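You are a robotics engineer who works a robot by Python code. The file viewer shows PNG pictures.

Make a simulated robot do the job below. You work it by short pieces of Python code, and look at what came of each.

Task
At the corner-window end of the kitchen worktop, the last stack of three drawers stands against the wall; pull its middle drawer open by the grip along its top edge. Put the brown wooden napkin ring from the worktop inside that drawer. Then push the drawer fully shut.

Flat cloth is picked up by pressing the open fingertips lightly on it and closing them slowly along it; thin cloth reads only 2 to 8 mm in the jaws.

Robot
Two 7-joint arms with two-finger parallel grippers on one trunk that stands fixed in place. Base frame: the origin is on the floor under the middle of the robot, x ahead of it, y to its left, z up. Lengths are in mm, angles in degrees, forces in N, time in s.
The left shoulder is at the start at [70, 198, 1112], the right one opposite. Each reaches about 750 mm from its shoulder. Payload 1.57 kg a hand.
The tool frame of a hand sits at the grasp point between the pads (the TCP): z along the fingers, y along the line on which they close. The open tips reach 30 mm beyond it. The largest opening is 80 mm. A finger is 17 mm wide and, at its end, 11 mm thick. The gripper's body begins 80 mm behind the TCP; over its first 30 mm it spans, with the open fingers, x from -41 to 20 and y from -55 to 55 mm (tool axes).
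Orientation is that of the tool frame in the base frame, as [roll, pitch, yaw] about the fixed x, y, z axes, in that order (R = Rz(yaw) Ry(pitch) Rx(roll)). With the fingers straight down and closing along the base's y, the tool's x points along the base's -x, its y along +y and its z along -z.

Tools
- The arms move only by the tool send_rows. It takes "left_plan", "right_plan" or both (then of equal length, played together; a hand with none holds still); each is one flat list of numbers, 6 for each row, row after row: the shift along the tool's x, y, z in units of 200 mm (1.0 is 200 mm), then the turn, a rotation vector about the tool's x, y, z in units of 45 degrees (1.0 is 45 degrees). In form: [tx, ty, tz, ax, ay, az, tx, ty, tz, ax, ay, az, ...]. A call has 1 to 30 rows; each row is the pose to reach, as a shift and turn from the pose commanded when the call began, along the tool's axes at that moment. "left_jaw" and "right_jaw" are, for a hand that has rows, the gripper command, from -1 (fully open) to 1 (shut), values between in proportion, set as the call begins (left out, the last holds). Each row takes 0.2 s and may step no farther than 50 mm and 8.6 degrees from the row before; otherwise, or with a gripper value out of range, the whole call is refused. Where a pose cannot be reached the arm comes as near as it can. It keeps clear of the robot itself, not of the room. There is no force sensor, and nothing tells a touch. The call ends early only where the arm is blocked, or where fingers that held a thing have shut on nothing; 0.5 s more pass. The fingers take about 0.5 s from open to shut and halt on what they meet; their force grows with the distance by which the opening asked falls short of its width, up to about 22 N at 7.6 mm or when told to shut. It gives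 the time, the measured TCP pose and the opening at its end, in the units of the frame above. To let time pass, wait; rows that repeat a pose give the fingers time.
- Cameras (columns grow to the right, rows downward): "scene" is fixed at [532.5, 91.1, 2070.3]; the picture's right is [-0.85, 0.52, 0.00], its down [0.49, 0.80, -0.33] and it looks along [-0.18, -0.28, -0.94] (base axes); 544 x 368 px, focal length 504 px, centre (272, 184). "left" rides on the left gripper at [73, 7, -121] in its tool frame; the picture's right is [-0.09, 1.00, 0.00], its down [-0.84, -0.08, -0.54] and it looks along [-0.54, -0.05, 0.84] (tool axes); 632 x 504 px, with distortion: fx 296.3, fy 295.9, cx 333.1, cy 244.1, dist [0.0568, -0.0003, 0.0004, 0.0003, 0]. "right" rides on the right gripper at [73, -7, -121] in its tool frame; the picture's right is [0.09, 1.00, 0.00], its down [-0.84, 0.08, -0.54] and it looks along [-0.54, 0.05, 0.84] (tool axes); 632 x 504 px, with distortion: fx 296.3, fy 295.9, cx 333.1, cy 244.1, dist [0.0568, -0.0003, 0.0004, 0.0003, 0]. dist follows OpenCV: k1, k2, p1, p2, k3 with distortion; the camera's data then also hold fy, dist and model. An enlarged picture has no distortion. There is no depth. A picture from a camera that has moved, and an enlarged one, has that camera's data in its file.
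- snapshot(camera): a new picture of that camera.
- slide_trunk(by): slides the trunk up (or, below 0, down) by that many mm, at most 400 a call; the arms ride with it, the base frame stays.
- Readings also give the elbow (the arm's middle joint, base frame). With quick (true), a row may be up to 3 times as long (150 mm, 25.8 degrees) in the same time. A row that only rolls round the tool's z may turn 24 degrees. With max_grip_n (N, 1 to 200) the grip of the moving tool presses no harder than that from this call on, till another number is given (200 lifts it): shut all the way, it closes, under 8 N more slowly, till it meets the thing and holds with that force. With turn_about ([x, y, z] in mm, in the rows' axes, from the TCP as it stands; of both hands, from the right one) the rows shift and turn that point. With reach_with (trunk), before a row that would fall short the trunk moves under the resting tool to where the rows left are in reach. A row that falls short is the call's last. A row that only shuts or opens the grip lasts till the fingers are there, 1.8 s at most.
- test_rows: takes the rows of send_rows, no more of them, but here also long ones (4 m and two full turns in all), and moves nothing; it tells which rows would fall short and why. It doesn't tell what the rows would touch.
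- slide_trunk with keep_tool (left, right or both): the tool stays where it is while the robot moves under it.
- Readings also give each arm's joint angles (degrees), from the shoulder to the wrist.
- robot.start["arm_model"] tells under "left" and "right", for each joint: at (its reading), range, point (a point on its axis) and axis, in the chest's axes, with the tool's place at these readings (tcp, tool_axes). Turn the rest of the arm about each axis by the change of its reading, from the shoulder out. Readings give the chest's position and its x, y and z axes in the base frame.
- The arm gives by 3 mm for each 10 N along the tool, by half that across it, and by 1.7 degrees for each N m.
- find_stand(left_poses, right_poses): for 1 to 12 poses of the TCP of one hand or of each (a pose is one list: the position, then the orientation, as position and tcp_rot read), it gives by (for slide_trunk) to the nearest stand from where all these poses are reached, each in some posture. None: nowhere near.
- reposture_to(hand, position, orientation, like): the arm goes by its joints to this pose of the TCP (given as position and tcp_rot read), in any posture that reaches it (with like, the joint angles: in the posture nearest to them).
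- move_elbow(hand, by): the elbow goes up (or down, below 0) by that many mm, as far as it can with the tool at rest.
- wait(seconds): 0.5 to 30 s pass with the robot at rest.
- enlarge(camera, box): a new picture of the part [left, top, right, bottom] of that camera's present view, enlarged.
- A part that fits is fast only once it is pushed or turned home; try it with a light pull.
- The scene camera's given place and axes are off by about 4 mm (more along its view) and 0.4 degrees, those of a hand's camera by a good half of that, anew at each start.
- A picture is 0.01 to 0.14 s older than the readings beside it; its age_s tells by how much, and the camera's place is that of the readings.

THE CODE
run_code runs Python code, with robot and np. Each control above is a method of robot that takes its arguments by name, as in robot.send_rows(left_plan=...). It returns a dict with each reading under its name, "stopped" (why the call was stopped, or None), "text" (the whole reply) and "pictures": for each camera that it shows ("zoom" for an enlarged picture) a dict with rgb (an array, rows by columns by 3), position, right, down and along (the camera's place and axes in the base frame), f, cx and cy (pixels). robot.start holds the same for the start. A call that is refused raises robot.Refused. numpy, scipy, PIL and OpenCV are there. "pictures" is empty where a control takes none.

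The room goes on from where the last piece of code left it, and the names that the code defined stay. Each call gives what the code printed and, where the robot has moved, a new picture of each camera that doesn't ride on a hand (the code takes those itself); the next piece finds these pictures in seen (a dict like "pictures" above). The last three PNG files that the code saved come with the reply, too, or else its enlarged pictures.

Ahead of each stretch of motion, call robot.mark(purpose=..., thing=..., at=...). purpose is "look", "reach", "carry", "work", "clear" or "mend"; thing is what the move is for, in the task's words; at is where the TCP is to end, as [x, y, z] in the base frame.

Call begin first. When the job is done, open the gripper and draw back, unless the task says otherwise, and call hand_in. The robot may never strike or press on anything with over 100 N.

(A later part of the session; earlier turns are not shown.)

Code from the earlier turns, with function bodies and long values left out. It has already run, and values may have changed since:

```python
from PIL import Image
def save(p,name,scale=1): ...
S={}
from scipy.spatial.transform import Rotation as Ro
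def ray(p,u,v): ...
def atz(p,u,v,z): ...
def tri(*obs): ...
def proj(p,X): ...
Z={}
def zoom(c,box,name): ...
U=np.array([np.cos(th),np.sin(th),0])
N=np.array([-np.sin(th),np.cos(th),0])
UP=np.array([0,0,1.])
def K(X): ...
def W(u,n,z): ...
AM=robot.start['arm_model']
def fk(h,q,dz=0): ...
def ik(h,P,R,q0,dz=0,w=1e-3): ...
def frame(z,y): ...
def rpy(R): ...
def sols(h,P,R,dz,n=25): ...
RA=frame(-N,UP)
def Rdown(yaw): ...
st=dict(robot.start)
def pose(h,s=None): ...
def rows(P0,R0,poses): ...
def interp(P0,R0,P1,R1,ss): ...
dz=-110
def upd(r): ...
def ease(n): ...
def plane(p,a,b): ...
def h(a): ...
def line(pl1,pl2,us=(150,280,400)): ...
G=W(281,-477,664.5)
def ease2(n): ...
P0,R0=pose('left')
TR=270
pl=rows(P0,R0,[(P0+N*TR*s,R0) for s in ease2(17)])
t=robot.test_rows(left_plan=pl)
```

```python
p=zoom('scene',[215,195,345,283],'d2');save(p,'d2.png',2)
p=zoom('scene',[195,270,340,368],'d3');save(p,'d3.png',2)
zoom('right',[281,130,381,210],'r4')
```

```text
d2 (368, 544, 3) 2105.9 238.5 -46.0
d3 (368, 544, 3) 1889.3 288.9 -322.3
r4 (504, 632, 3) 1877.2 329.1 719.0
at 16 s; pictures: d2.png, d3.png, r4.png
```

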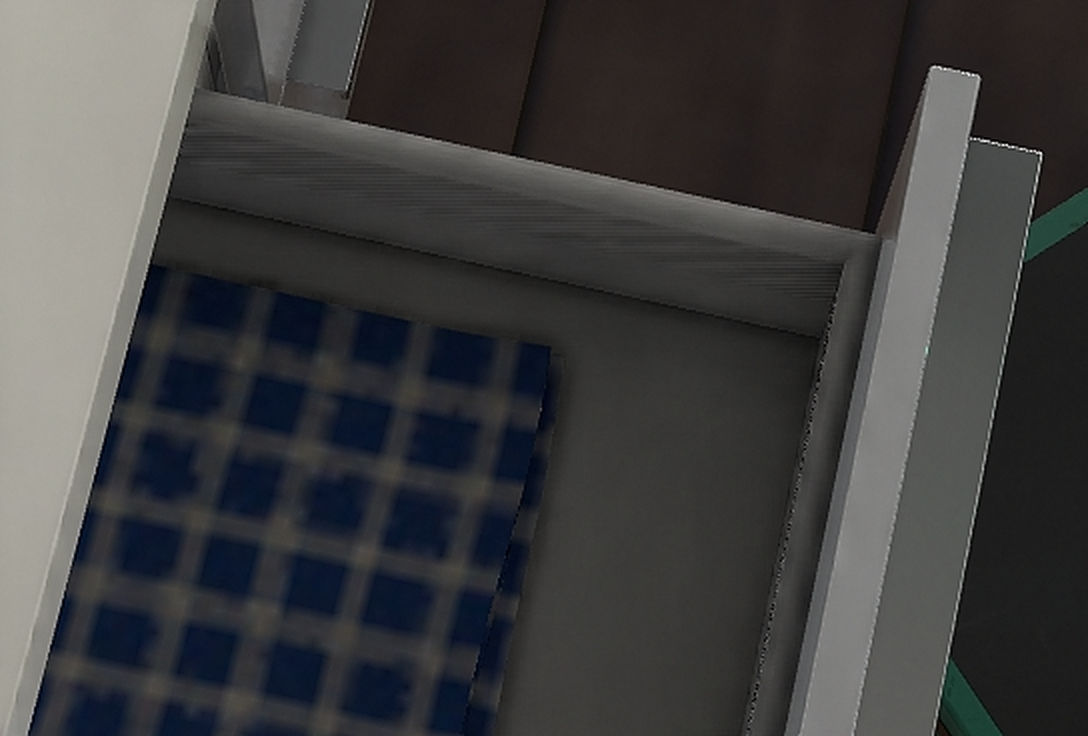

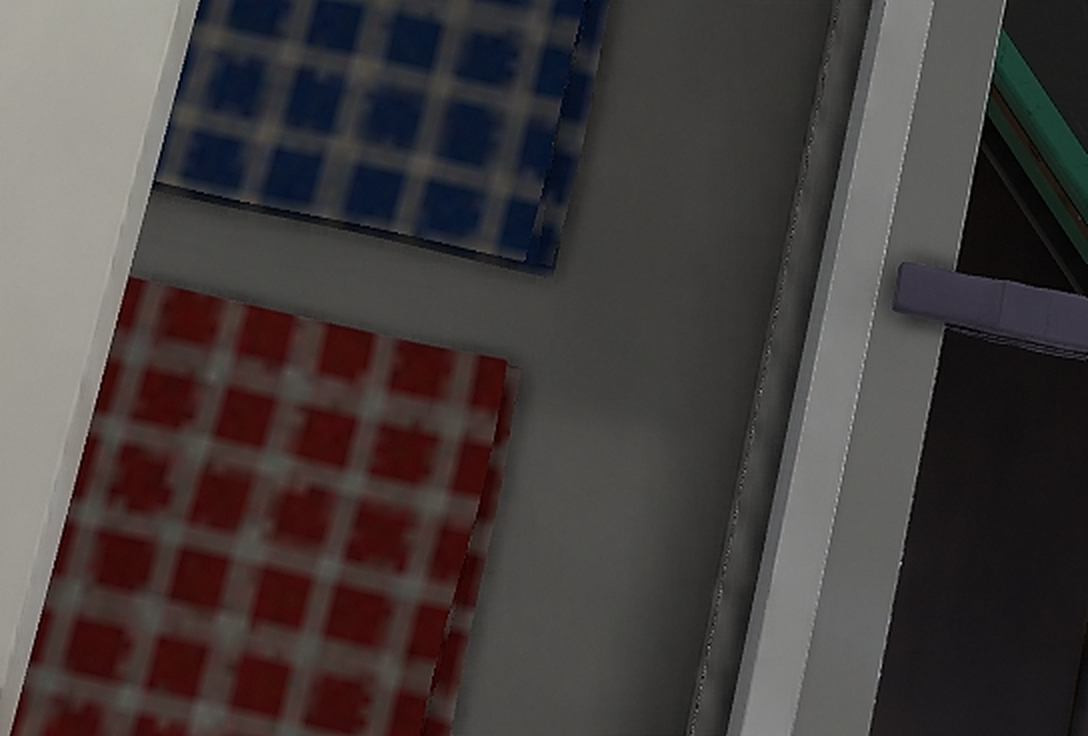

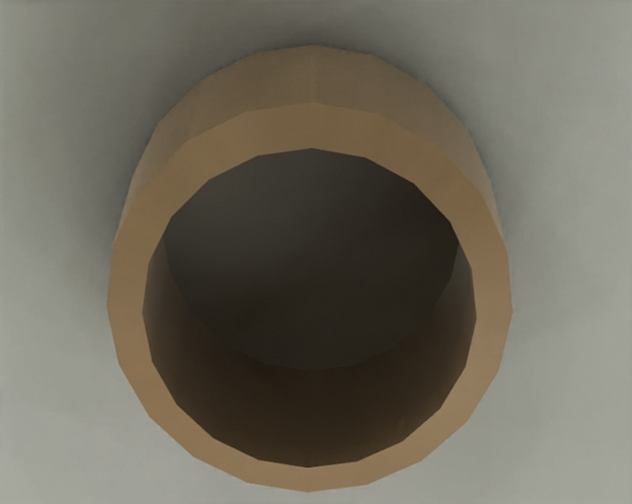

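```python
d2=Z['d2'];d3=Z['d3']
print('front top',K(atz(d2,*h((930,67)),672)),K(atz(d2,*h((980,75)),672)),'tab',K(atz(d2,*h((1042,152)),671)))
for z in (660,640,620,600,580,560,540): print(z,'side outer',K(atz(d2,*h((880,235)),z)),'inner corner',K(atz(d2,*h((843,262)),z)))
for z in (500,460,440,420,400): print(z,'floor corner',K(atz(d2,*h((820,337)),z)),'blue',K(atz(d2,*h((556,352)),z)),K(atz(d3,*h((553,272)),z)),'red',K(atz(d3,*h((520,368)),z)))
# ring
print('near top',tri((Z['r4'],312,103),(Z['r3'],318,110)),'far top',tri((Z['r4'],308,492),(Z['r3'],314,472)),'near bottom',tri((Z['r4'],313,44),(Z['r3'],319,76)))
print('left',tri((Z['r4'],107,305),(Z['r3'],141,297)),'right',tri((Z['r4'],513,311),(Z['r3'],491,301)))
for z in (930,933,936,939):
    print(z)
    for p,pts in ((Z['r4'],[(312,103),(308,492),(107,305),(513,311),(149,416),(468,420),(180,148),(445,150)]),(Z['r3'],[(318,110),(314,472),(141,297),(491,301),(175,400),(455,404)]),(Z['r1'],[(106,205),(135,140),(212,124),(305,165),(385,250),(401,340),(375,393),(295,407),(200,367),(130,288)])):
        P=np.array([atz(p,u,v,z)[:2] for u,v in pts])
        s=np.linalg.lstsq(np.c_[2*P,np.ones(len(P))],(P**2).sum(1),rcond=None)[0];print('  ',s[:2],2*np.sqrt(s[2]+s[0]**2+s[1]**2))
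    T=atz(Z['r4'],312,103,z);o,d=ray(Z['r4'],313,44);s=np.linalg.norm((T-o)[:2])/np.linalg.norm(d[:2]);print('   bottom',o+s*d)
```

```text
front top [ -24.3 -259.9  672. ] [ -25.2 -242.4  672. ] tab [  -2.9 -216.4  671. ]
660 side outer [  35.4 -265.   660. ] inner corner [  47.7 -275.6  660. ]
640 side outer [  29.7 -264.2  640. ] inner corner [  42.2 -275.   640. ]
620 side outer [  24.  -263.5  620. ] inner corner [  36.6 -274.4  620. ]
600 side outer [  18.3 -262.8  600. ] inner corner [  31.1 -273.9  600. ]
580 side outer [  12.6 -262.   580. ] inner corner [  25.6 -273.3  580. ]
560 side outer [   6.9 -261.3  560. ] inner corner [  20.  -272.7  560. ]
540 side outer [   1.2 -260.6  540. ] inner corner [  14.5 -272.1  540. ]
500 floor corner [  34.4 -273.8  500. ] blue [  62.3 -370.9  500. ] [ 281.1 -362.6  500. ] red [ 320.9 -367.2  500. ]
460 floor corner [  24.1 -272.7  460. ] blue [  52.8 -372.3  460. ] [ 277.1 -363.8  460. ] red [ 317.9 -368.4  460. ]
440 floor corner [  18.9 -272.2  440. ] blue [  48. -373.  440.] [ 275.1 -364.4  440. ] red [ 316.4 -369.1  440. ]
420 floor corner [  13.8 -271.6  420. ] blue [  43.2 -373.6  420. ] [ 273.2 -364.9  420. ] red [ 314.9 -369.7  420. ]
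400 floor corner [   8.7 -271.1  400. ] blue [  38.4 -374.3  400. ] [ 271.2 -365.5  400. ] red [ 313.4 -370.4  400. ]
near top (array([ 370.3, -502.1,  930. ]), [0.1, 0.1]) far top (array([ 381.6, -545.4,  929.2]), [0.1, 0.1]) near bottom (array([ 370.3, -502.3,  903.7]), [0.0, 0.0])
left (array([ 354.4, -530. ,  927.5]), [0.1, 0.1]) right (array([ 397.6, -518.1,  929.1]), [0.1, 0.1])
930
   [ 376.1 -523.5] 44.42658110627146
   [ 375.9 -523.7] 44.55232598741942
   [ 380.1 -523.6] 44.343116278615426
   bottom [ 370.3 -502.1  904.7]
933
   [ 375.8 -522.4] 43.75072033892357
   [ 375.7 -523. ] 44.11893760230757
   [ 379.4 -521.4] 43.94446674660528
   bottom [ 370.1 -501.4  908. ]
936
   [ 375.5 -521.3] 43.074859571593294
   [ 375.5 -522.3] 43.685549217235696
   [ 378.6 -519.1] 43.54581721457008
   bottom [ 369.9 -500.6  911.4]
939
   [ 375.3 -520.2] 42.39899880425401
   [ 375.4 -521.6] 43.25216083215118
   [ 377.8 -516.8] 43.14716768253881
   bottom [ 369.7 -499.8  914.8]
at 16 s; pictures: none, as the robot has not moved
```

```python
p=zoom('scene',[305,280,455,368],'h1');save(p,'h1.png',2)
p=zoom('left',[480,225,632,345],'h2');save(p,'h2.png',2)
p=zoom('scene',[140,0,330,128],'h3');save(p,'h3.png',2)
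PR,RRm=pose('right')
print([proj(S['r2'],PR+RRm@[x,y,30])*2 for x in (8,-8) for y in (-40,40)])
```

```text
h1 (368, 544, 3) 1826.3 -119.7 -299.3
h2 (504, 632, 3) 1268.3 -599.9 80.7
h3 (368, 544, 3) 1441.8 377.9 526.8
[array([517.8, 366.4]), array([807.9, 392. ]), array([520.4, 419.5]), array([795.6, 442.6])]
at 16 s; pictures: h1.png, h2.png, h3.png
```

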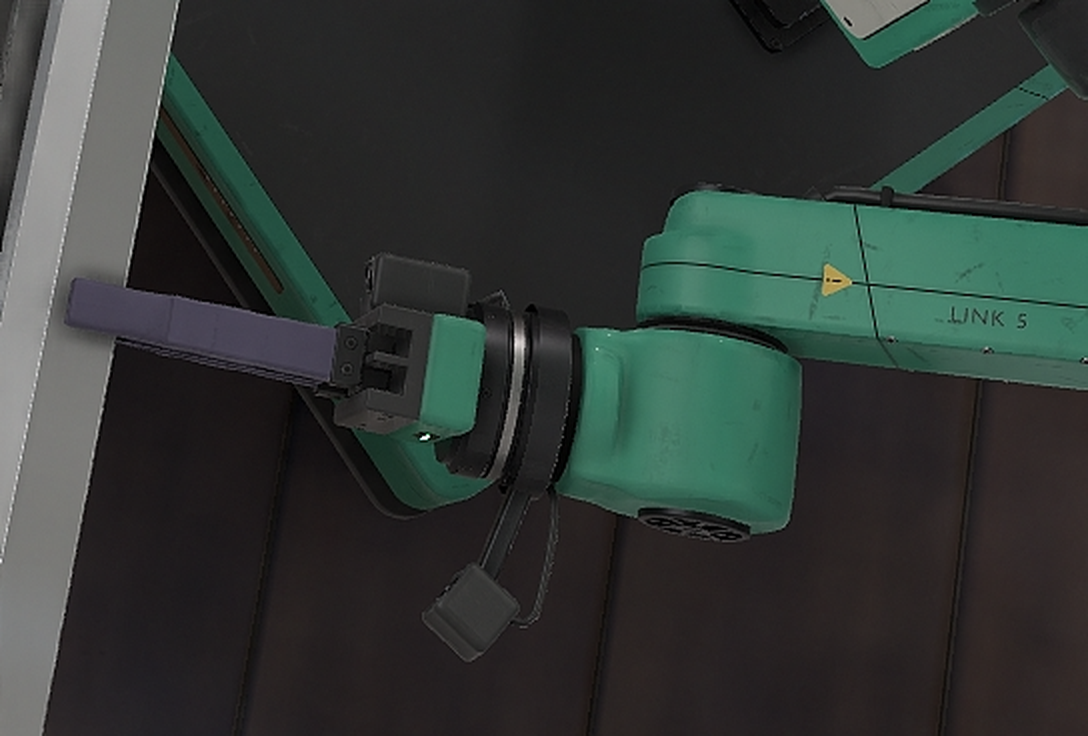

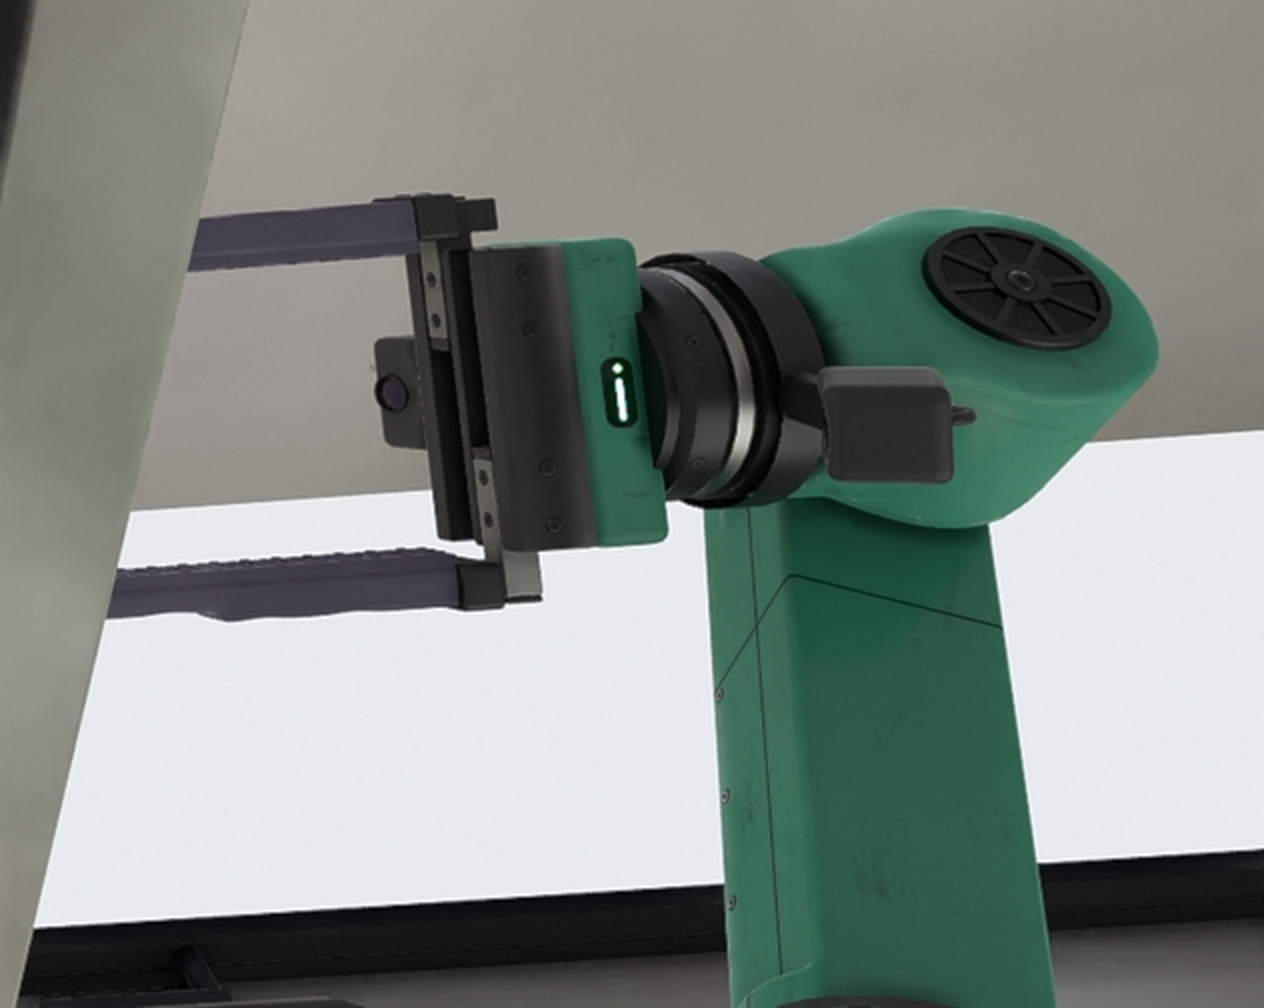

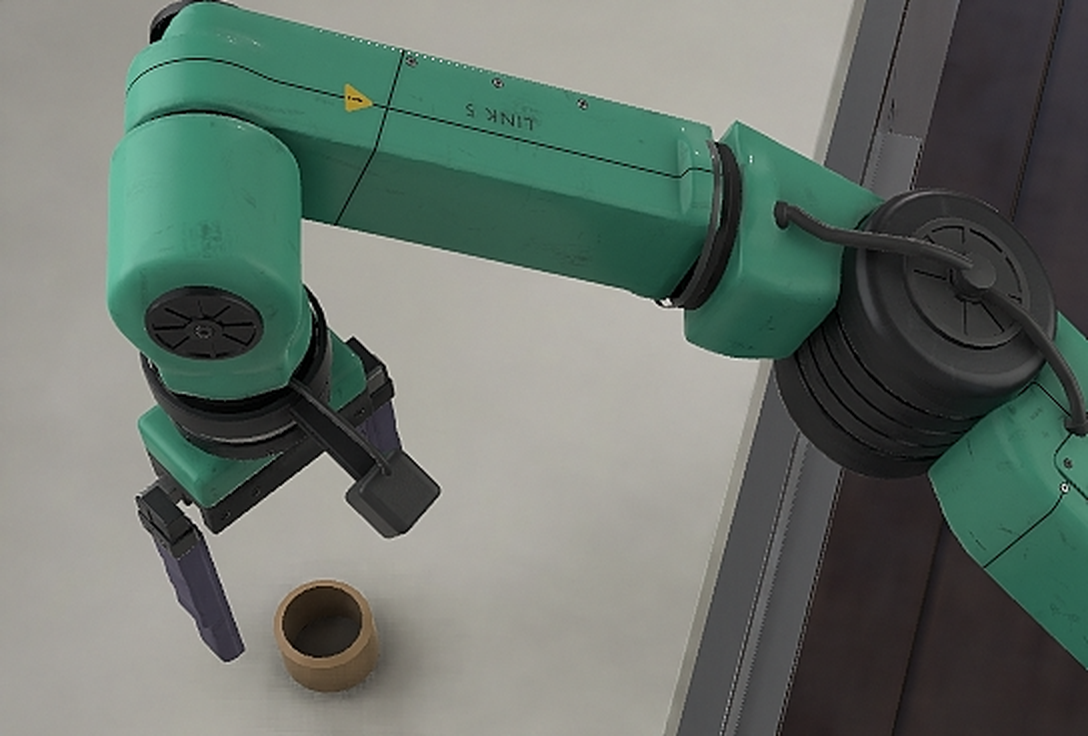

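```python
from scipy.interpolate import PchipInterpolator
def spline(pts,n,e=ease):
    pts=np.array(pts,float);s=np.r_[0,np.cumsum(np.linalg.norm(np.diff(pts,axis=0),axis=1))];s/=s[-1]
    return PchipInterpolator(s,pts)(e(n))
P0,R0=pose('right');PG=np.array([376.8,-523.3,941.]);RG=Rdown(-87)
pl=rows(P0,R0,interp(P0,R0,PG,RG,ease(5)))
t=robot.test_rows(right_plan=pl);print(t['text'])
if 'every row' in t['text']:
    robot.mark(purpose='reach',thing='brown wooden napkin ring',at=list(PG))
    r=upd(robot.send_rows(right_plan=pl))
    if r['stopped'] is None and np.linalg.norm(pose('right')[0]-PG)<4:
        upd(robot.send_rows(right_plan=[0]*6,right_jaw=1))
    S['r3']=robot.snapshot(camera='right')['pictures']['right'];save(S['r3'],'r.png',2)
P0,R0=pose('right');RD=frame(-UP,-N);print(RD,rpy(RD))
way=[P0,P0+[0,6,40],W(-40,-540,995),W(60,-420,960),W(135,-345,830),W(150,-335,720)]
pp=spline(way,18);ps=[(p,R) for p,(_,R) in zip(pp,interp(P0,R0,P0,RD,ease(18)*1.1))]
q=np.array(st['right_joint angles'])
for P,R in ps+[(W(150,-330,z),RD) for z in (650,600,550,500,450,430)]:
    q,e=ik('right',P,R,q,dz,w=0.02);p,_=fk('right',q,dz);print(K(P),q,round(e,1),'elbow',K(p[3]),'j5',K(p[4]))
print(robot.test_rows(right_plan=rows(P0,R0,ps+[(W(150,-330,z),RD) for z in (650,600,550,500,450,430)]))['text'])
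```

```text
every row is in reach
t: 18.1
left_position: [345.8, 56.1, 664.3]
left_tcp_rot: [89.9, 0.0, 46.0]
left_gripper_width: 12.6
left_joint angles: [-33.6, 33.2, -31.9, 109.9, 1.2, 25.8, -85.6]
left_elbow: [-27.6, 323.3, 810.7]
right_position: [377.8, -522.4, 943.3]
right_tcp_rot: [-179.9, 0.0, 93.2]
right_gripper_width: 79.9
right_joint angles: [144.3, 79.5, -123.3, 58.5, -93.4, 111.9, -117.5]
right_elbow: [120.2, -439.8, 1048.8]
right joints allow a turn about the tool's z of: [290.0, -50.0]
trunk travel left (down, up): [-576.0, 364.0]
chest position: [2.1, -1.6, 1000.8]
chest axes: [[1.0, 0.0, -0.0013], [0.0, 1.0, 0.0008], [0.0013, -0.0008, 1.0]]
t: 19.3
left_position: [345.7, 56.1, 664.3]
left_tcp_rot: [89.9, 0.0, 46.0]
left_gripper_width: 12.6
left_joint angles: [-33.6, 33.2, -31.9, 109.9, 1.2, 25.8, -85.6]
left_elbow: [-30.4, 322.4, 808.4]
right_position: [376.7, -523.1, 943.1]
right_tcp_rot: [-179.9, -0.1, 92.8]
right_gripper_width: 42.2
right_joint angles: [144.4, 79.8, -123.1, 59.1, -93.6, 112.0, -117.0]
right_elbow: [124.0, -440.0, 1050.4]
right joints allow a turn about the tool's z of: [290.0, -50.0]
trunk travel left (down, up): [-576.0, 364.0]
chest position: [2.1, -1.7, 1000.8]
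chest axes: [[1.0, 0.0, -0.0013], [0.0, 1.0, 0.0008], [0.0013, -0.0008, 1.0]]
[[ 0.7  0.7 -0. ]
 [ 0.7 -0.7 -0. ]
 [-0.   0.  -1. ]] [180.    0.   45.6]
[-109.2 -634.2  964.8] [ 144.9   76.3 -122.5   54.8  -93.1  114.1 -117. ] 0.0 elbow [-220.7 -396.8 1060.1] j5 [-220.2 -485.2 1095.9]
[-106.1 -631.1  982.9] [ 149.7   73.3 -128.    52.9  -90.4  115.  -115.3] 0.0 elbow [-216.1 -395.6 1073.1] j5 [-216.2 -482.9 1111.3]
[ -97.4 -619.9  988. ] [ 155.5   73.1 -134.5   56.8  -87.4  115.  -109.7] 0.0 elbow [-220.4 -391.5 1076.9] j5 [-215.8 -478.2 1116.4]
[ -78.9 -593.6  992.2] [ 165.3   73.7 -144.1   66.1  -82.9  115.   -99.4] 0.0 elbow [-230.4 -384.1 1079. ] j5 [-214.8 -468.6 1120.5]
[ -54.  -558.6  994.6] [ 170.    74.3 -147.    76.2  -79.1  115.   -86.7] 3.8 elbow [-235.7 -380.5 1078.3] j5 [-206.5 -460.3 1121.7]
[ -29.4 -526.6  994.4] [ 170.    74.7 -145.4   84.4  -75.8  115.   -74.3] 3.9 elbow [-236.3 -380.3 1077.7] j5 [-195.1 -454.  1122.2]
[  -3.3 -493.6  989.2] [ 170.    74.9 -144.2   93.   -72.3  113.7  -61.5] 0.0 elbow [-236.8 -380.2 1077.1] j5 [-183.7 -445.9 1121.5]
[  24.2 -460.   979.1] [ 168.3   72.6 -143.9  100.4  -67.7  109.2  -49.1] 0.0 elbow [-231.5 -380.7 1085.4] j5 [-166.5 -437.9 1125.4]
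[  50.5 -430.   965.7] [ 165.7   68.9 -143.4  106.3  -63.7  103.3  -38.1] 0.0 elbow [-221.8 -381.4 1098.1] j5 [-146.8 -430.3 1131.1]
[  74.3 -405.6  948.3] [ 162.5   64.6 -143.   110.5  -61.    96.7  -28.8] 0.0 elbow [-208.4 -382.8 1111.4] j5 [-125.9 -424.2 1135.6]
[  97.2 -382.6  919.2] [ 157.9   59.9 -142.9  114.7  -60.    88.5  -19.8] 0.0 elbow [-190.2 -386.  1122.8] j5 [-101.6 -419.5 1134.3]
[ 116.7 -363.2  884. ] [ 152.5   54.8 -142.9  117.8  -60.5   79.7  -11.4] 0.0 elbow [-167.  -390.6 1131.2] j5 [ -75.3 -416.7 1128.5]
[ 130.2 -349.7  848.7] [ 147.1   50.  -143.4  119.4  -62.1   71.9   -4.2] 0.0 elbow [-143.  -395.6 1134.8] j5 [ -51.2 -415.8 1118.9]
[ 137.5 -342.7  817.5] [ 142.4   46.4 -144.3  119.8  -64.4   65.7    1.7] 0.0 elbow [-123.2 -400.2 1133.6] j5 [ -33.  -416.7 1107.1]
[ 142.8 -338.3  788.1] [ 137.9   43.  -145.3  119.4  -66.7   60.3    6.7] 0.0 elbow [-103.7 -404.4 1129.7] j5 [ -16.2 -418.1 1094.2]
[ 146.8 -335.8  761.3] [ 133.5   40.  -146.   118.3  -69.    55.8    9.9] 0.0 elbow [ -85.8 -408.2 1123.3] j5 [  -1.4 -419.9 1080.3]
[ 149.  -334.9  738.4] [ 129.6   37.7 -146.7  116.9  -71.2   52.3   11.5] 0.0 elbow [ -71.3 -411.4 1115.6] j5 [  10.2 -421.7 1067. ]
[ 150. -335.  720.] [ 126.3   36.2 -147.   115.5  -73.1   49.9   12.7] 0.0 elbow [ -61.1 -414.2 1107.4] j5 [  17.9 -423.6 1054.9]
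[ 150. -330.  650.] [ 113.1   30.9 -147.   109.3  -81.7   42.6   18.9] 0.0 elbow [ -25.9 -421.6 1067.1] j5 [  44.4 -426.7 1002.7]
[ 150. -330.  600.] [ 103.5   27.4 -147.   102.3  -86.2   38.4   21.2] 0.0 elbow [  -5.7 -422.1 1032.3] j5 [  58.5 -427.   962. ]
[ 150. -330.  550.] [  94.    23.7 -147.    93.6  -88.8   34.5   21.7] 0.0 elbow [  10.3 -417.4  994.6] j5 [  69.2 -424.   919.8]
[ 150. -330.  500.] [  84.2   20.2 -146.8   83.   -88.9   31.    19.6] 0.0 elbow [  21.1 -407.3  954.1] j5 [  75.2 -417.6  876.2]
[ 150. -330.  450.] [  73.4   17.2 -145.4   70.   -86.5   28.4   13.7] 0.0 elbow [  23.7 -391.3  910. ] j5 [  74.  -407.6  830.6]
[ 150. -330.  430.] [  68.6   16.1 -144.2   63.9  -84.7   27.7   10. ] 0.0 elbow [  22.4 -382.6  891.3] j5 [  71.3 -402.1  811.7]
right hand would fall short: row 5, 6, 7 (row 5: joint 1, 3, 6 at its end (1 is at the shoulder); short by 28.0 mm and 2.0 degrees; another posture of the arm reaches the last pose; with reach_with the robot looks for a place from which the rows are in reach)
at 19 s; pictures: scene, r.png
```

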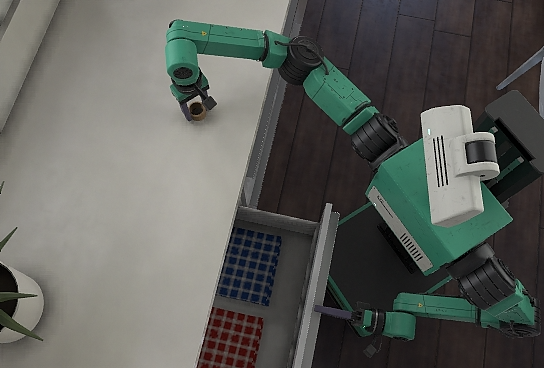

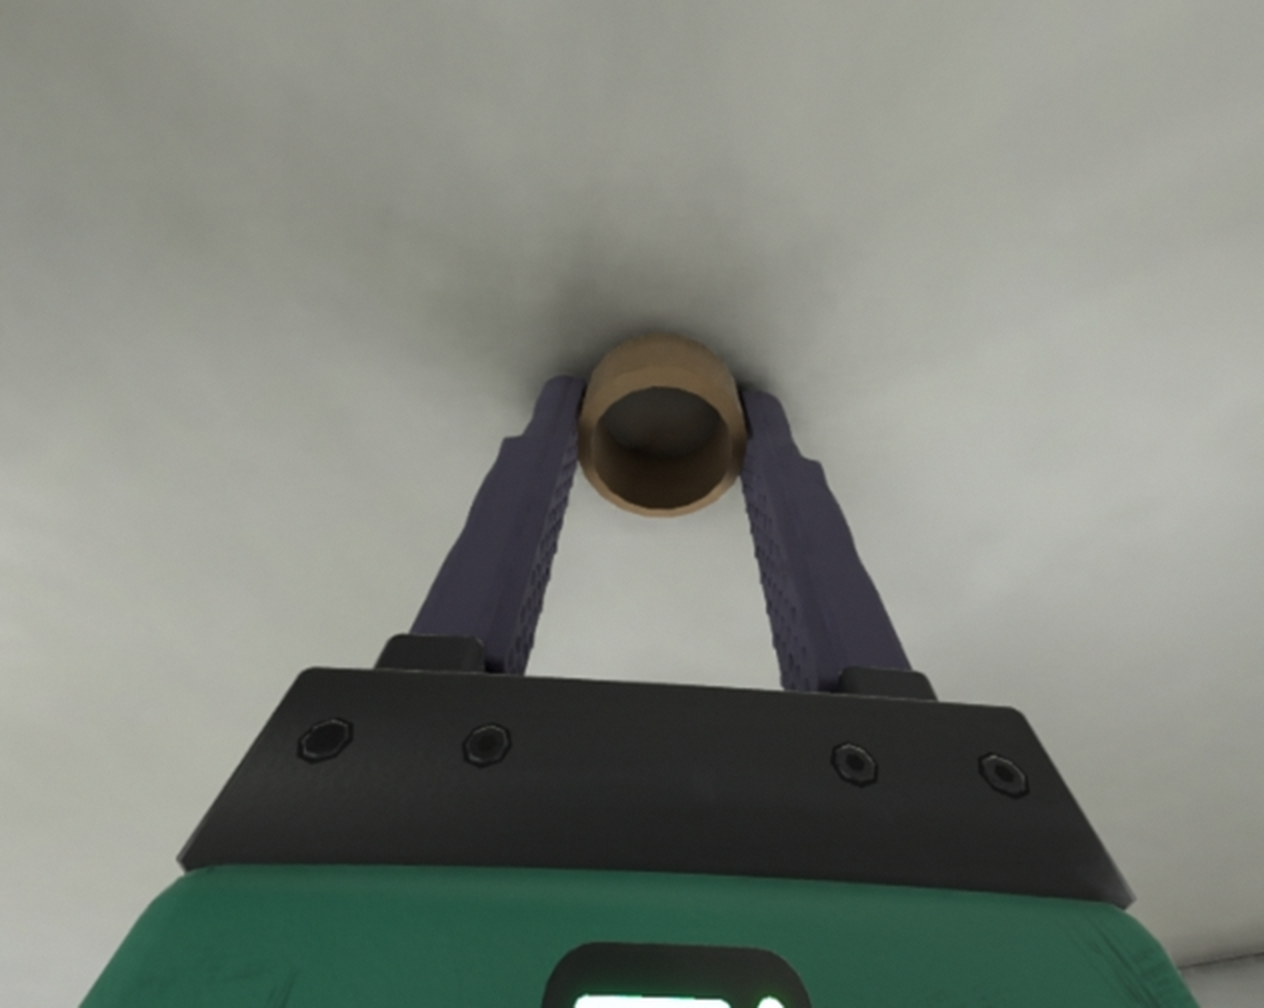

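```python
def carry(zt,tilt,n=18):
    way=[P0,P0+[0,8,(zt-P0[2])*0.8],W(-25,-555,zt),W(80,-435,zt-25),W(150,-355,840),W(170,-338,700)]
    pp=spline(way,n);ss=ease(n);out=[]
    for p,s,(_,R) in zip(pp,ss,interp(P0,R0,P0,RD,ss*1.1)):
        d=p-[70,-198,0];d[2]=0;d/=np.linalg.norm(d)
        a=tilt*np.sin(np.pi*min(1,s/0.6))
        out.append((p,Ro.from_rotvec(np.radians(a)*np.cross(d,UP)).as_matrix()@R))
    return out
for zt,tilt in ((975,0),(980,8),(985,12)):
    ps=carry(zt,tilt)
    print(zt,tilt,robot.test_rows(right_plan=rows(P0,R0,ps+[(W(170,-330,z),RD) for z in (650,600,550,500,450,430)]))['text'])
    pp=np.array([P0]+[p for p,_ in ps]);Rs=[R0]+[R for _,R in ps]
    print(np.linalg.norm(np.diff(pp,axis=0),axis=1).max(),max(np.degrees(Ro.from_matrix(a.T@b).magnitude()) for a,b in zip(Rs,Rs[1:])))
q=np.array(st['right_joint angles'])
for P,R in carry(980,8)+[(W(170,-330,z),RD) for z in (650,600,550,500,450,430)]:
    q,e=ik('right',P,R,q,dz,w=0.02);p,_=fk('right',q,dz);print(K(P),q,round(e,1),'elbow',K(p[3]),'j5',K(p[4]))
```

```text
975 0 every row is in reach
46.13535269217727 3.777371649778034
980 8 every row is in reach
46.56388724777948 4.745461189214601
985 12 every row is in reach
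46.994711965165585 5.73239677117222
[-107.6 -632.6  964.1] [ 145.9   77.6 -122.3   57.5  -94.1  113.8 -115.7] 0.0 elbow [-225.  -395.1 1056.5] j5 [-222.2 -483.1 1093.3]
[-101.2 -626.4  974. ] [ 147.6   78.2 -121.4   60.7  -94.9  114.7 -111.4] 0.0 elbow [-227.6 -393.4 1056.5] j5 [-221.3 -479.8 1096.5]
[ -85.2 -611.5  977. ] [ 150.2   80.  -122.1   68.1  -94.3  115.  -103.3] 0.0 elbow [-233.6 -390.6 1051.8] j5 [-218.8 -474.3 1095. ]
[ -59.1 -587.3  979.1] [ 151.7   81.4 -122.3   77.3  -92.1  115.   -92.2] 0.0 elbow [-237.6 -388.7 1047.8] j5 [-210.9 -467.7 1094.1]
[ -29.3 -559.1  980. ] [ 151.6   81.5 -121.7   85.8  -88.7  114.1  -79.9] 0.0 elbow [-237.7 -388.6 1047.8] j5 [-198.7 -461.1 1095.9]
[  -1.8 -530.9  978.7] [ 151.    80.4 -121.5   92.5  -84.7  112.4  -68.2] 0.0 elbow [-235.1 -389.6 1051.3] j5 [-185.4 -455.3 1099.4]
[  26.5 -498.6  973.8] [ 149.8   78.3 -121.4   98.6  -80.   109.7  -55.8] 0.0 elbow [-229.3 -391.8 1058.3] j5 [-168.7 -449.6 1104.1]
[  54.2 -465.5  965.7] [ 147.8   74.7 -121.6  103.2  -74.9  106.2  -44. ] 0.0 elbow [-218.7 -395.3 1069.1] j5 [-148.3 -445.  1110.2]
[  79.4 -435.6  955.3] [ 145.3   69.8 -121.9  105.8  -70.2  102.3  -33.6] 0.0 elbow [-202.8 -399.6 1082.3] j5 [-124.5 -442.  1116.6]
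[ 102.9 -408.5  935.4] [ 141.6   64.4 -122.6  107.7  -66.7   97.5  -24.3] 0.0 elbow [-182.3 -404.6 1093.5] j5 [ -97.2 -440.2 1118. ]
[ 124.8 -383.1  903. ] [ 137.4   59.5 -123.7  110.8  -66.2   90.5  -14.8] 0.0 elbow [-160.9 -409.9 1099.1] j5 [ -70.2 -437.  1111.3]
[ 141.7 -363.9  866.5] [ 133.1   55.2 -125.1  113.4  -67.9   83.1   -6.3] 0.0 elbow [-139.9 -414.8 1100.1] j5 [ -46.5 -434.3 1099.7]
[ 151.7 -353.3  832.8] [ 129.    51.8 -126.7  114.3  -70.4   77.1    0.2] 0.0 elbow [-122.4 -419.1 1097. ] j5 [ -28.8 -433.8 1085.9]
[ 158.6 -346.7  801. ] [ 125.1   48.8 -128.4  114.3  -73.1   71.9    5.8] 0.0 elbow [-106.1 -422.7 1091.6] j5 [ -13.7 -434.1 1071.1]
[ 163.8 -341.9  770.6] [ 121.2   45.8 -129.9  113.5  -75.8   67.3   10.6] 0.0 elbow [ -90.2 -425.7 1084.3] j5 [   0.3 -434.5 1055.5]
[ 167.2 -339.1  742.9] [ 117.4   43.2 -131.2  112.1  -78.4   63.4   13.4] 0.0 elbow [ -76.2 -428.  1075.6] j5 [  11.9 -435.  1039.8]
[ 169.2 -338.   719.1] [ 114.    41.2 -132.2  110.5  -80.6   60.3   14.5] 0.0 elbow [ -65.1 -429.6 1066.6] j5 [  20.6 -435.7 1025.3]
[ 170. -338.  700.] [ 111.3   39.7 -133.1  109.   -82.3   57.9   15.2] 0.0 elbow [ -57.1 -430.6 1058.5] j5 [  26.6 -436.4 1013.2]
[ 170. -330.  650.] [ 104.    35.  -134.8  105.   -87.1   51.9   18.7] 0.0 elbow [ -33.8 -430.4 1034.8] j5 [  44.  -433.4  979.6]
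[ 170. -330.  600.] [  96.2   31.  -136.2   98.2  -90.5   46.7   19.6] 0.0 elbow [ -15.4 -427.5 1005.7] j5 [  56.4 -431.4  943. ]
[ 170. -330.  550.] [  87.9   26.8 -137.    89.6  -92.4   42.    19.1] 0.0 elbow [   0.1 -420.1  972.6] j5 [  66.1 -426.7  904.1]
[ 170. -330.  500.] [  78.9   22.7 -137.1   78.9  -92.5   37.9   16.4] 0.0 elbow [  11.2 -407.5  935.7] j5 [  71.9 -418.6  863. ]
[ 170. -330.  450.] [  68.8   18.6 -135.9   65.6  -90.2   34.5   10.3] 0.0 elbow [  16.7 -388.   895.2] j5 [  72.4 -406.1  819.9]
[ 170. -330.  430.] [  64.3   16.9 -134.9   59.3  -88.5   33.3    6.6] 0.0 elbow [  17.1 -377.4  877.8] j5 [  70.8 -399.2  802. ]
at 19 s; pictures: scene
```

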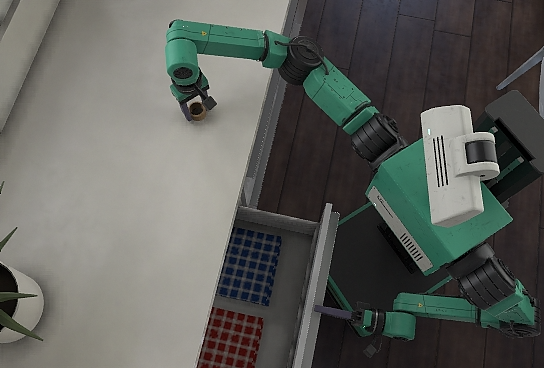

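```python
ps=carry(980,8)
robot.mark(purpose='carry',thing='brown wooden napkin ring',at=list(ps[-1][0]))
r=upd(robot.send_rows(right_plan=rows(P0,R0,ps)))
print(K(pose('right')[0]),K(np.array(st['right_elbow'])))
S['r4']=robot.snapshot(camera='right')['pictures']['right'];save(S['r4'],'r.png',2)
```

```text
t: 23.5
left_position: [345.4, 56.2, 664.3]
left_tcp_rot: [89.9, 0.0, 46.0]
left_gripper_width: 12.6
left_joint angles: [-33.7, 33.2, -31.9, 110.0, 1.1, 25.8, -85.7]
left_elbow: [-30.4, 322.4, 808.4]
right_position: [360.4, -113.9, 700.9]
right_tcp_rot: [179.9, 0.2, 45.9]
right_gripper_width: 42.2
right_joint angles: [104.5, 43.2, -124.7, 109.0, -87.6, 63.6, 16.3]
right_elbow: [264.2, -352.1, 1039.0]
right joints allow a turn about the tool's z of: [160.0, -180.0]
trunk travel left (down, up): [-576.0, 364.0]
chest position: [1.0, 0.1, 1002.4]
chest axes: [[1.0, 0.0, -0.0015], [0.0, 1.0, 0.0], [0.0015, 0.0, 1.0]]
[ 170.8 -337.2  700.9] [ -66.7 -435.1 1039. ]
at 24 s; pictures: scene, r.png
```

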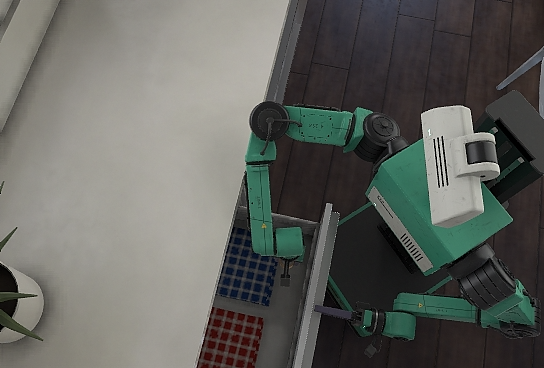

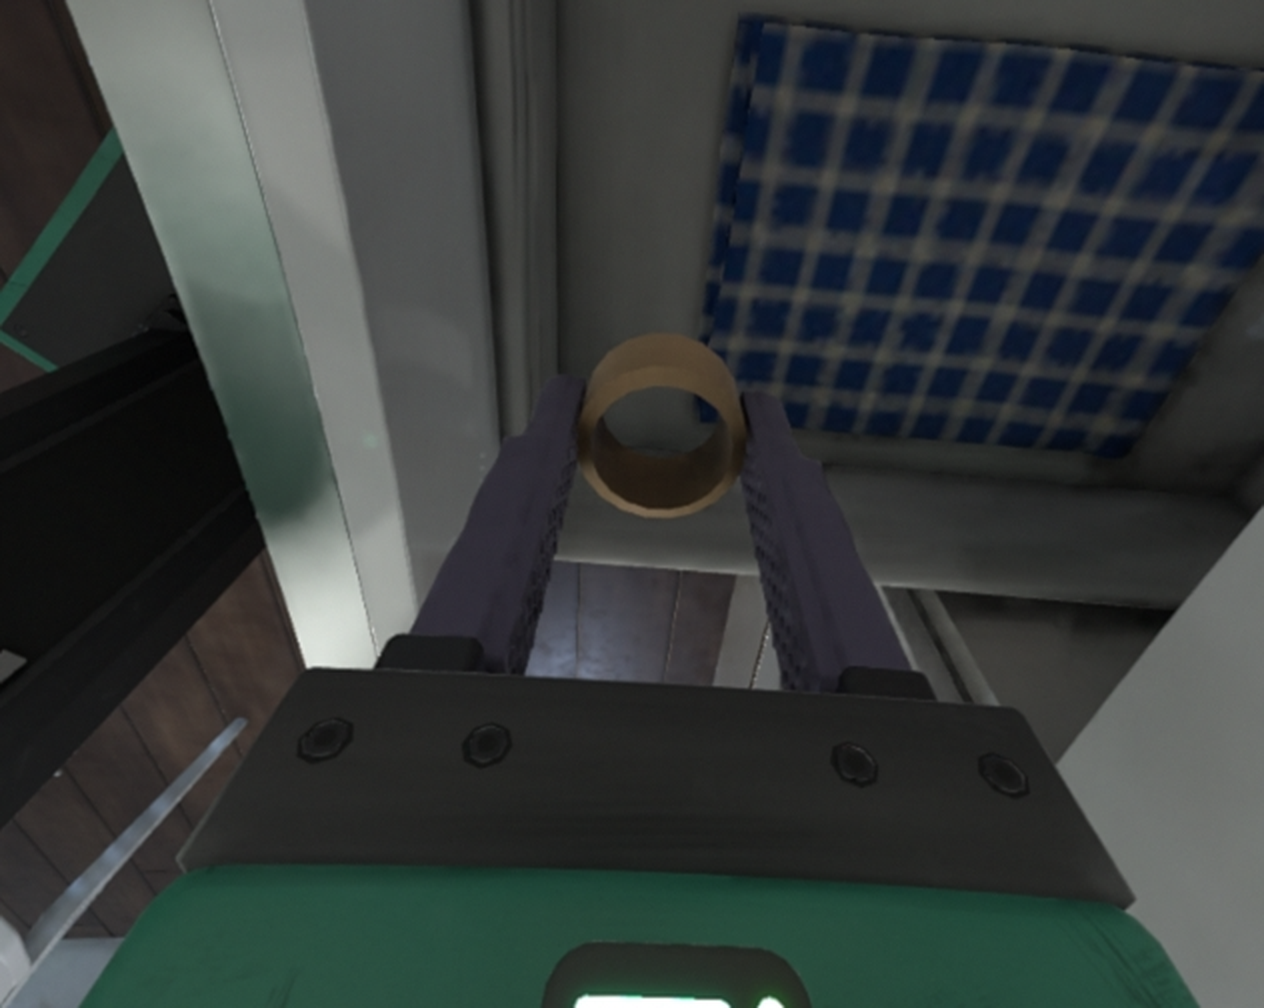

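```python
p=S['r4']
for z in (390,400,410,420,430,440):
    a=K(atz(p,*h((739,16)),z));b=K(atz(p,*h((700,421)),z));A=K(atz(d3,*h((553,272)),z));B=K(atz(d2,*h((560,355)),z))
    print(z,a,b,round(a[0]-b[0],1),'|',A,B,round(A[0]-B[0],1),'| floor front',K(atz(p,*h((557,10)),z)),K(atz(p,*h((560,370)),z)),'side',K(atz(p,*h((830,470)),z)))
for z in (520,540,560,580,600): print(z,K(atz(p,*h((470,5)),z)),K(atz(p,*h((500,430)),z)),K(atz(p,*h((505,5)),z)),K(atz(p,*h((560,560)),z)))
print(K(atz(p,*h((305,5)),672)),K(atz(p,*h((417,600)),672)))
def bright(n,g=2.5): Image.fromarray(np.clip(Z[n]['rgb']*g,0,255).astype(np.uint8)).save(n+'.png')
zoom('right',[225,0,405,120],'f1');bright('f1')
zoom('right',[300,170,380,234],'f2');bright('f2')
zoom('scene',[250,280,310,326],'f3');bright('f3')
```

```text
390 [ 283.5 -368.3  390. ] [  32.9 -378.8  390. ] 250.6 | [ 270.2 -365.8  390. ] [  36.9 -372.8  390. ] 233.3 | floor front [ 276.2 -267.1  390. ] [  65.7 -266.6  390. ] side [  -2.7 -494.3  390. ]
400 [ 282.6 -367.4  400. ] [  37.8 -377.7  400. ] 244.8 | [ 271.2 -365.5  400. ] [  39.3 -372.5  400. ] 231.9 | floor front [ 275.4 -268.6  400. ] [  69.8 -268.   400. ] side [   3.  -490.5  400. ]
410 [ 281.7 -366.6  410. ] [  42.7 -376.6  410. ] 239.0 | [ 272.2 -365.2  410. ] [  41.7 -372.2  410. ] 230.5 | floor front [ 274.7 -270.   410. ] [  74.  -269.5  410. ] side [   8.7 -486.7  410. ]
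420 [ 280.8 -365.7  420. ] [  47.6 -375.5  420. ] 233.2 | [ 273.2 -364.9  420. ] [  44.1 -371.8  420. ] 229.1 | floor front [ 274.  -271.5  420. ] [  78.1 -271.   420. ] side [  14.4 -482.9  420. ]
430 [ 279.9 -364.8  430. ] [  52.5 -374.3  430. ] 227.4 | [ 274.2 -364.7  430. ] [  46.4 -371.5  430. ] 227.7 | floor front [ 273.2 -273.   430. ] [  82.2 -272.5  430. ] side [  20.2 -479.1  430. ]
440 [ 279. -364.  440.] [  57.4 -373.2  440. ] 221.6 | [ 275.1 -364.4  440. ] [  48.8 -371.2  440. ] 226.3 | floor front [ 272.5 -274.4  440. ] [  86.4 -274.   440. ] side [  25.9 -475.3  440. ]
520 [ 264.3 -253.   520. ] [  80.1 -252.   520. ] [ 265.8 -266.3  520. ] [ -12.8 -285.6  520. ]
540 [ 263.  -258.1  540. ] [  90.9 -257.2  540. ] [ 264.4 -270.6  540. ] [   4.2 -288.5  540. ]
560 [ 261.7 -263.3  560. ] [ 101.8 -262.4  560. ] [ 263.  -274.9  560. ] [  21.3 -291.5  560. ]
580 [ 260.3 -268.4  580. ] [ 112.7 -267.6  580. ] [ 261.6 -279.1  580. ] [  38.3 -294.5  580. ]
600 [ 259.  -273.6  600. ] [ 123.6 -272.8  600. ] [ 260.1 -283.4  600. ] [  55.4 -297.5  600. ]
[ 250.4 -261.3  672. ] [  94.9 -260.4  672. ]
f1 (504, 632, 3) 1055.8 379.0 890.6
f2 (504, 632, 3) 2339.8 261.6 583.8
f3 (368, 544, 3) 4028.6 208.0 -768.0
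at 24 s; pictures: f1.png, f2.png, f3.png
```

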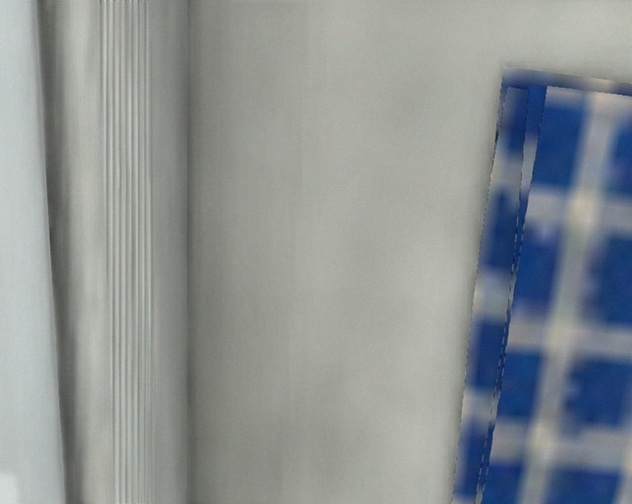

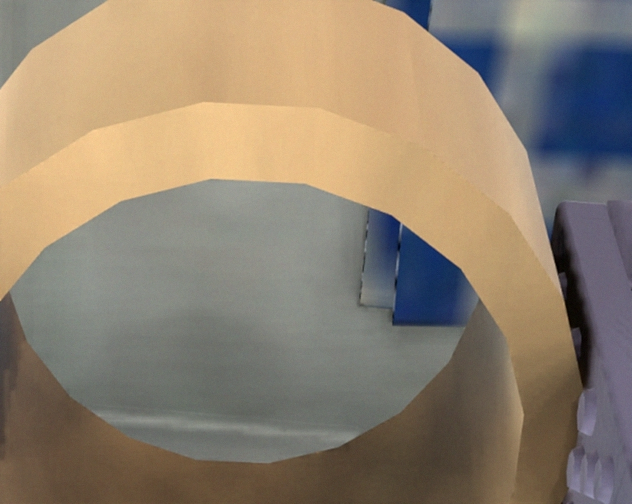

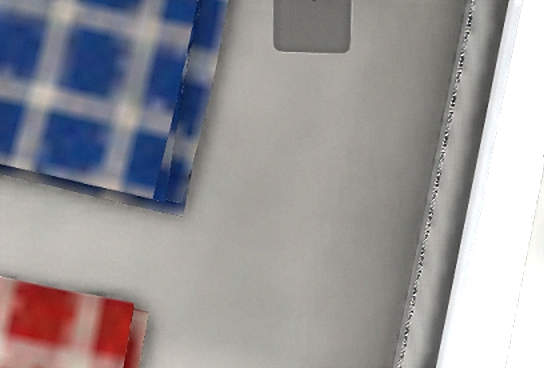

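```python
im=Image.fromarray(np.clip(d2['rgb'][150:210,245:315]*2.8,0,255).astype(np.uint8)).resize((700,600),Image.BICUBIC);im.save('crop.png')
for z in (410,420,430,440):
    a=K(atz(Z['f1'],503,68,z));b=K(atz(Z['f2'],361,304,z));A=K(atz(Z['f3'],184,215,z));B=K(atz(d2,281,179,z))
    a2=K(atz(Z['f1'],547,86,z));b2=K(atz(Z['f2'],394,325,z));A2=K(atz(Z['f3'],153,199,z));B2=K(atz(d2,275,173,z))
    print(z,a,b,round(a[0]-b[0],1),'|',A,B,round(A[0]-B[0],1),'|| top',round(a2[0]-b2[0],1),round(A2[0]-B2[0],1),'edge',K(atz(Z['f1'],190,250,z)))
for u in (170,200,230):
    q=np.array(st['right_joint angles']);print('u',u)
    for z in (650,600,560,520,490,458):
        s=min(1,(700-z)/140)
        q,e=ik('right',W(170+(u-170)*s,-338+11*s,z),RD,q,dz,w=0.02);p,R=fk('right',q,dz)
        # forearm axis
        m=AM['right'];Rr=np.eye(3)
        for i in range(5): Rr=Rr@Ro.from_rotvec(np.array(m['axis'][i])*np.radians(q[i]-m['at'][i])).as_matrix()
        ax=Rr@np.array(m['axis'][4]);L=(p[5]-p[4])@ax
        pts=[K(p[4]+ax*L*t) for t in np.linspace(-0.2,1,25)]
        dd=lambda k:np.hypot(k[1]+481,max(0,k[2]-907,850-k[2]))
        print('  ',z,q,'forearm',round(min(map(dd,pts))),'elbow',round(dd(K(p[3]))),'head',pts[-1])
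```

```text
410 [ 283.4 -366.2  410. ] [  44.8 -370.   410. ] 238.6 | [ 274.3 -363.5  410. ] [  42.9 -370.9  410. ] 231.4 || top 239.4 231.8 edge [ 225.9 -269.9  410. ]
420 [ 282.4 -365.3  420. ] [  49.6 -369.1  420. ] 232.8 | [ 275.3 -363.2  420. ] [  45.2 -370.5  420. ] 230.1 || top 233.6 230.4 edge [ 226.3 -271.4  420. ]
430 [ 281.5 -364.5  430. ] [  54.5 -368.1  430. ] 227.0 | [ 276.3 -363.   430. ] [  47.6 -370.2  430. ] 228.7 || top 227.8 229.0 edge [ 226.7 -272.9  430. ]
440 [ 280.5 -363.6  440. ] [  59.3 -367.2  440. ] 221.2 | [ 277.3 -362.7  440. ] [  50.  -369.9  440. ] 227.3 || top 222.0 227.6 edge [ 227.2 -274.4  440. ]
u 170
   650 [  97.9   39.7 -126.9  104.5  -92.    57.7   17.8] forearm 63 elbow 115 head [ 187.6 -389.   860.1]
   600 [  90.7   35.3 -128.5   98.3  -95.8   52.3   19.2] forearm 51 elbow 94 head [ 188.9 -384.6  810.1]
   560 [  84.6   31.5 -129.3   91.9  -97.9   48.2   19.5] forearm 46 elbow 79 head [ 189.2 -381.4  770.1]
   520 [  78.2   28.  -129.8   83.9  -98.7   44.3   17.9] forearm 49 elbow 72 head [ 187.7 -381.9  730.2]
   490 [  73.    25.2 -129.7   77.   -98.5   41.6   15.7] forearm 57 elbow 75 head [ 185.6 -382.6  700.2]
   458 [  67.1   22.1 -129.2   68.4  -97.2   38.8   12.1] forearm 67 elbow 88 head [ 182.1 -383.5  668.2]
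u 200
   650 [  97.2   37.7 -126.1  102.1  -90.9   57.9   17.3] forearm 63 elbow 115 head [ 197.8 -389.1  860.1]
   600 [  89.5   31.6 -126.9   93.5  -93.2   53.    17.6] forearm 53 elbow 93 head [ 208.8 -385.1  810.2]
   560 [  83.1   26.6 -127.2   85.2  -94.    49.5   16.6] forearm 51 elbow 81 head [ 216.4 -382.3  770.2]
   520 [  76.7   23.2 -127.7   77.1  -94.5   45.8   14.3] forearm 57 elbow 79 head [ 214.3 -382.9  730.2]
   490 [  71.6   20.5 -127.6   69.9  -94.1   43.3   11.6] forearm 66 elbow 86 head [ 211.7 -383.5  700.2]
   458 [  65.5   17.4 -127.    61.   -92.8   40.8    7.4] forearm 78 elbow 101 head [ 207.5 -384.3  668.2]
u 230
   650 [  96.5   35.7 -125.2   99.7  -89.8   58.2   16.7] forearm 64 elbow 114 head [ 208.  -389.3  860.2]
   600 [  88.3   27.9 -125.4   88.5  -90.7   53.8   15.7] forearm 56 elbow 93 head [ 228.5 -385.7  810.2]
   560 [  81.4   21.7 -125.1   77.7  -90.4   51.    13.2] forearm 58 elbow 86 head [ 243.1 -383.2  770.2]
   520 [  75.    18.3 -125.6   69.3  -90.6   47.5   10.3] forearm 67 elbow 89 head [ 240.4 -383.8  730.2]
   490 [  69.7   15.6 -125.5   61.8  -90.1   45.2    7.1] forearm 77 elbow 100 head [ 237.2 -384.3  700.2]
   458 [  63.5   12.2 -124.8   52.1  -88.6   43.     2.1] forearm 92 elbow 117 head [ 232.2 -384.7  668.2]
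at 24 s; pictures: crop.png
```

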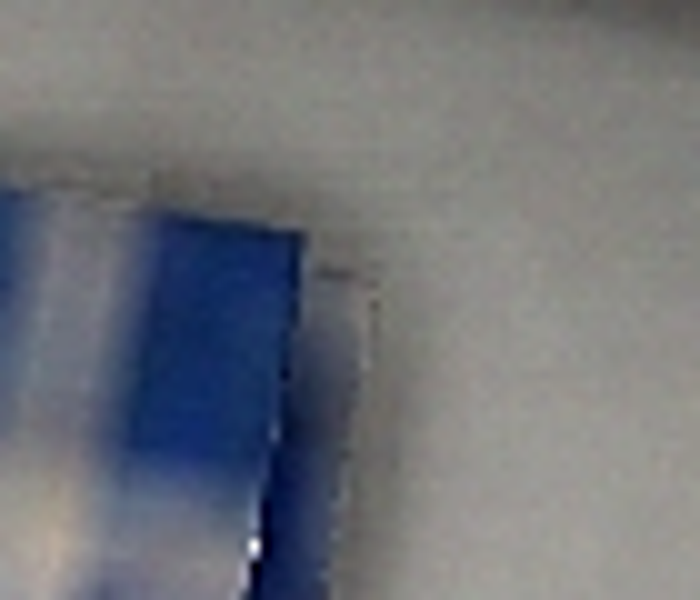

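```python
P0,R0=pose('right')
way=[P0,W(215,-328,640),W(235,-324,570),W(235,-324,488)]
ps=[(p,RD) for p in spline(way,11)]
pl=rows(P0,R0,ps);t=robot.test_rows(right_plan=rows(P0,R0,ps+[(W(235,-324,448),RD)]));print(t['text'])
if 'every row' in t['text']:
    robot.mark(purpose='carry',thing='brown wooden napkin ring',at=list(W(235,-324,457)))
    r=upd(robot.send_rows(right_plan=pl))
    print(K(pose('right')[0]),K(np.array(st['right_elbow'])),K(pose('left')[0]))
    S['r5']=robot.snapshot(camera='right')['pictures']['right']
    Image.fromarray(np.clip(S['r5']['rgb']*1.6,0,255).astype(np.uint8)).resize((1264,1008),Image.LANCZOS).save('r.png')
```

```text
every row is in reach
t: 27.0
left_position: [344.6, 56.6, 665.6]
left_tcp_rot: [89.9, 0.0, 45.9]
left_gripper_width: 12.6
left_joint angles: [-33.7, 33.2, -31.9, 110.0, 1.1, 25.9, -85.7]
left_elbow: [-30.4, 322.4, 808.4]
right_position: [396.8, -59.6, 485.4]
right_tcp_rot: [-180.0, -0.4, 45.2]
right_gripper_width: 42.1
right_joint angles: [68.2, 14.8, -124.0, 59.8, -90.9, 45.4, 6.8]
right_elbow: [293.2, -240.4, 895.5]
right joints allow a turn about the tool's z of: [170.0, -170.0]
trunk travel left (down, up): [-576.0, 364.0]
chest position: [1.1, 0.5, 1002.4]
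chest axes: [[1.0, 0.0, -0.0016], [0.0, 1.0, -0.0003], [0.0016, 0.0003, 1.0]]
[ 235.  -325.2  485.4] [  33.4 -377.7  895.5] [ 281.5 -206.6  665.6]
at 27 s; pictures: scene, r.png
```

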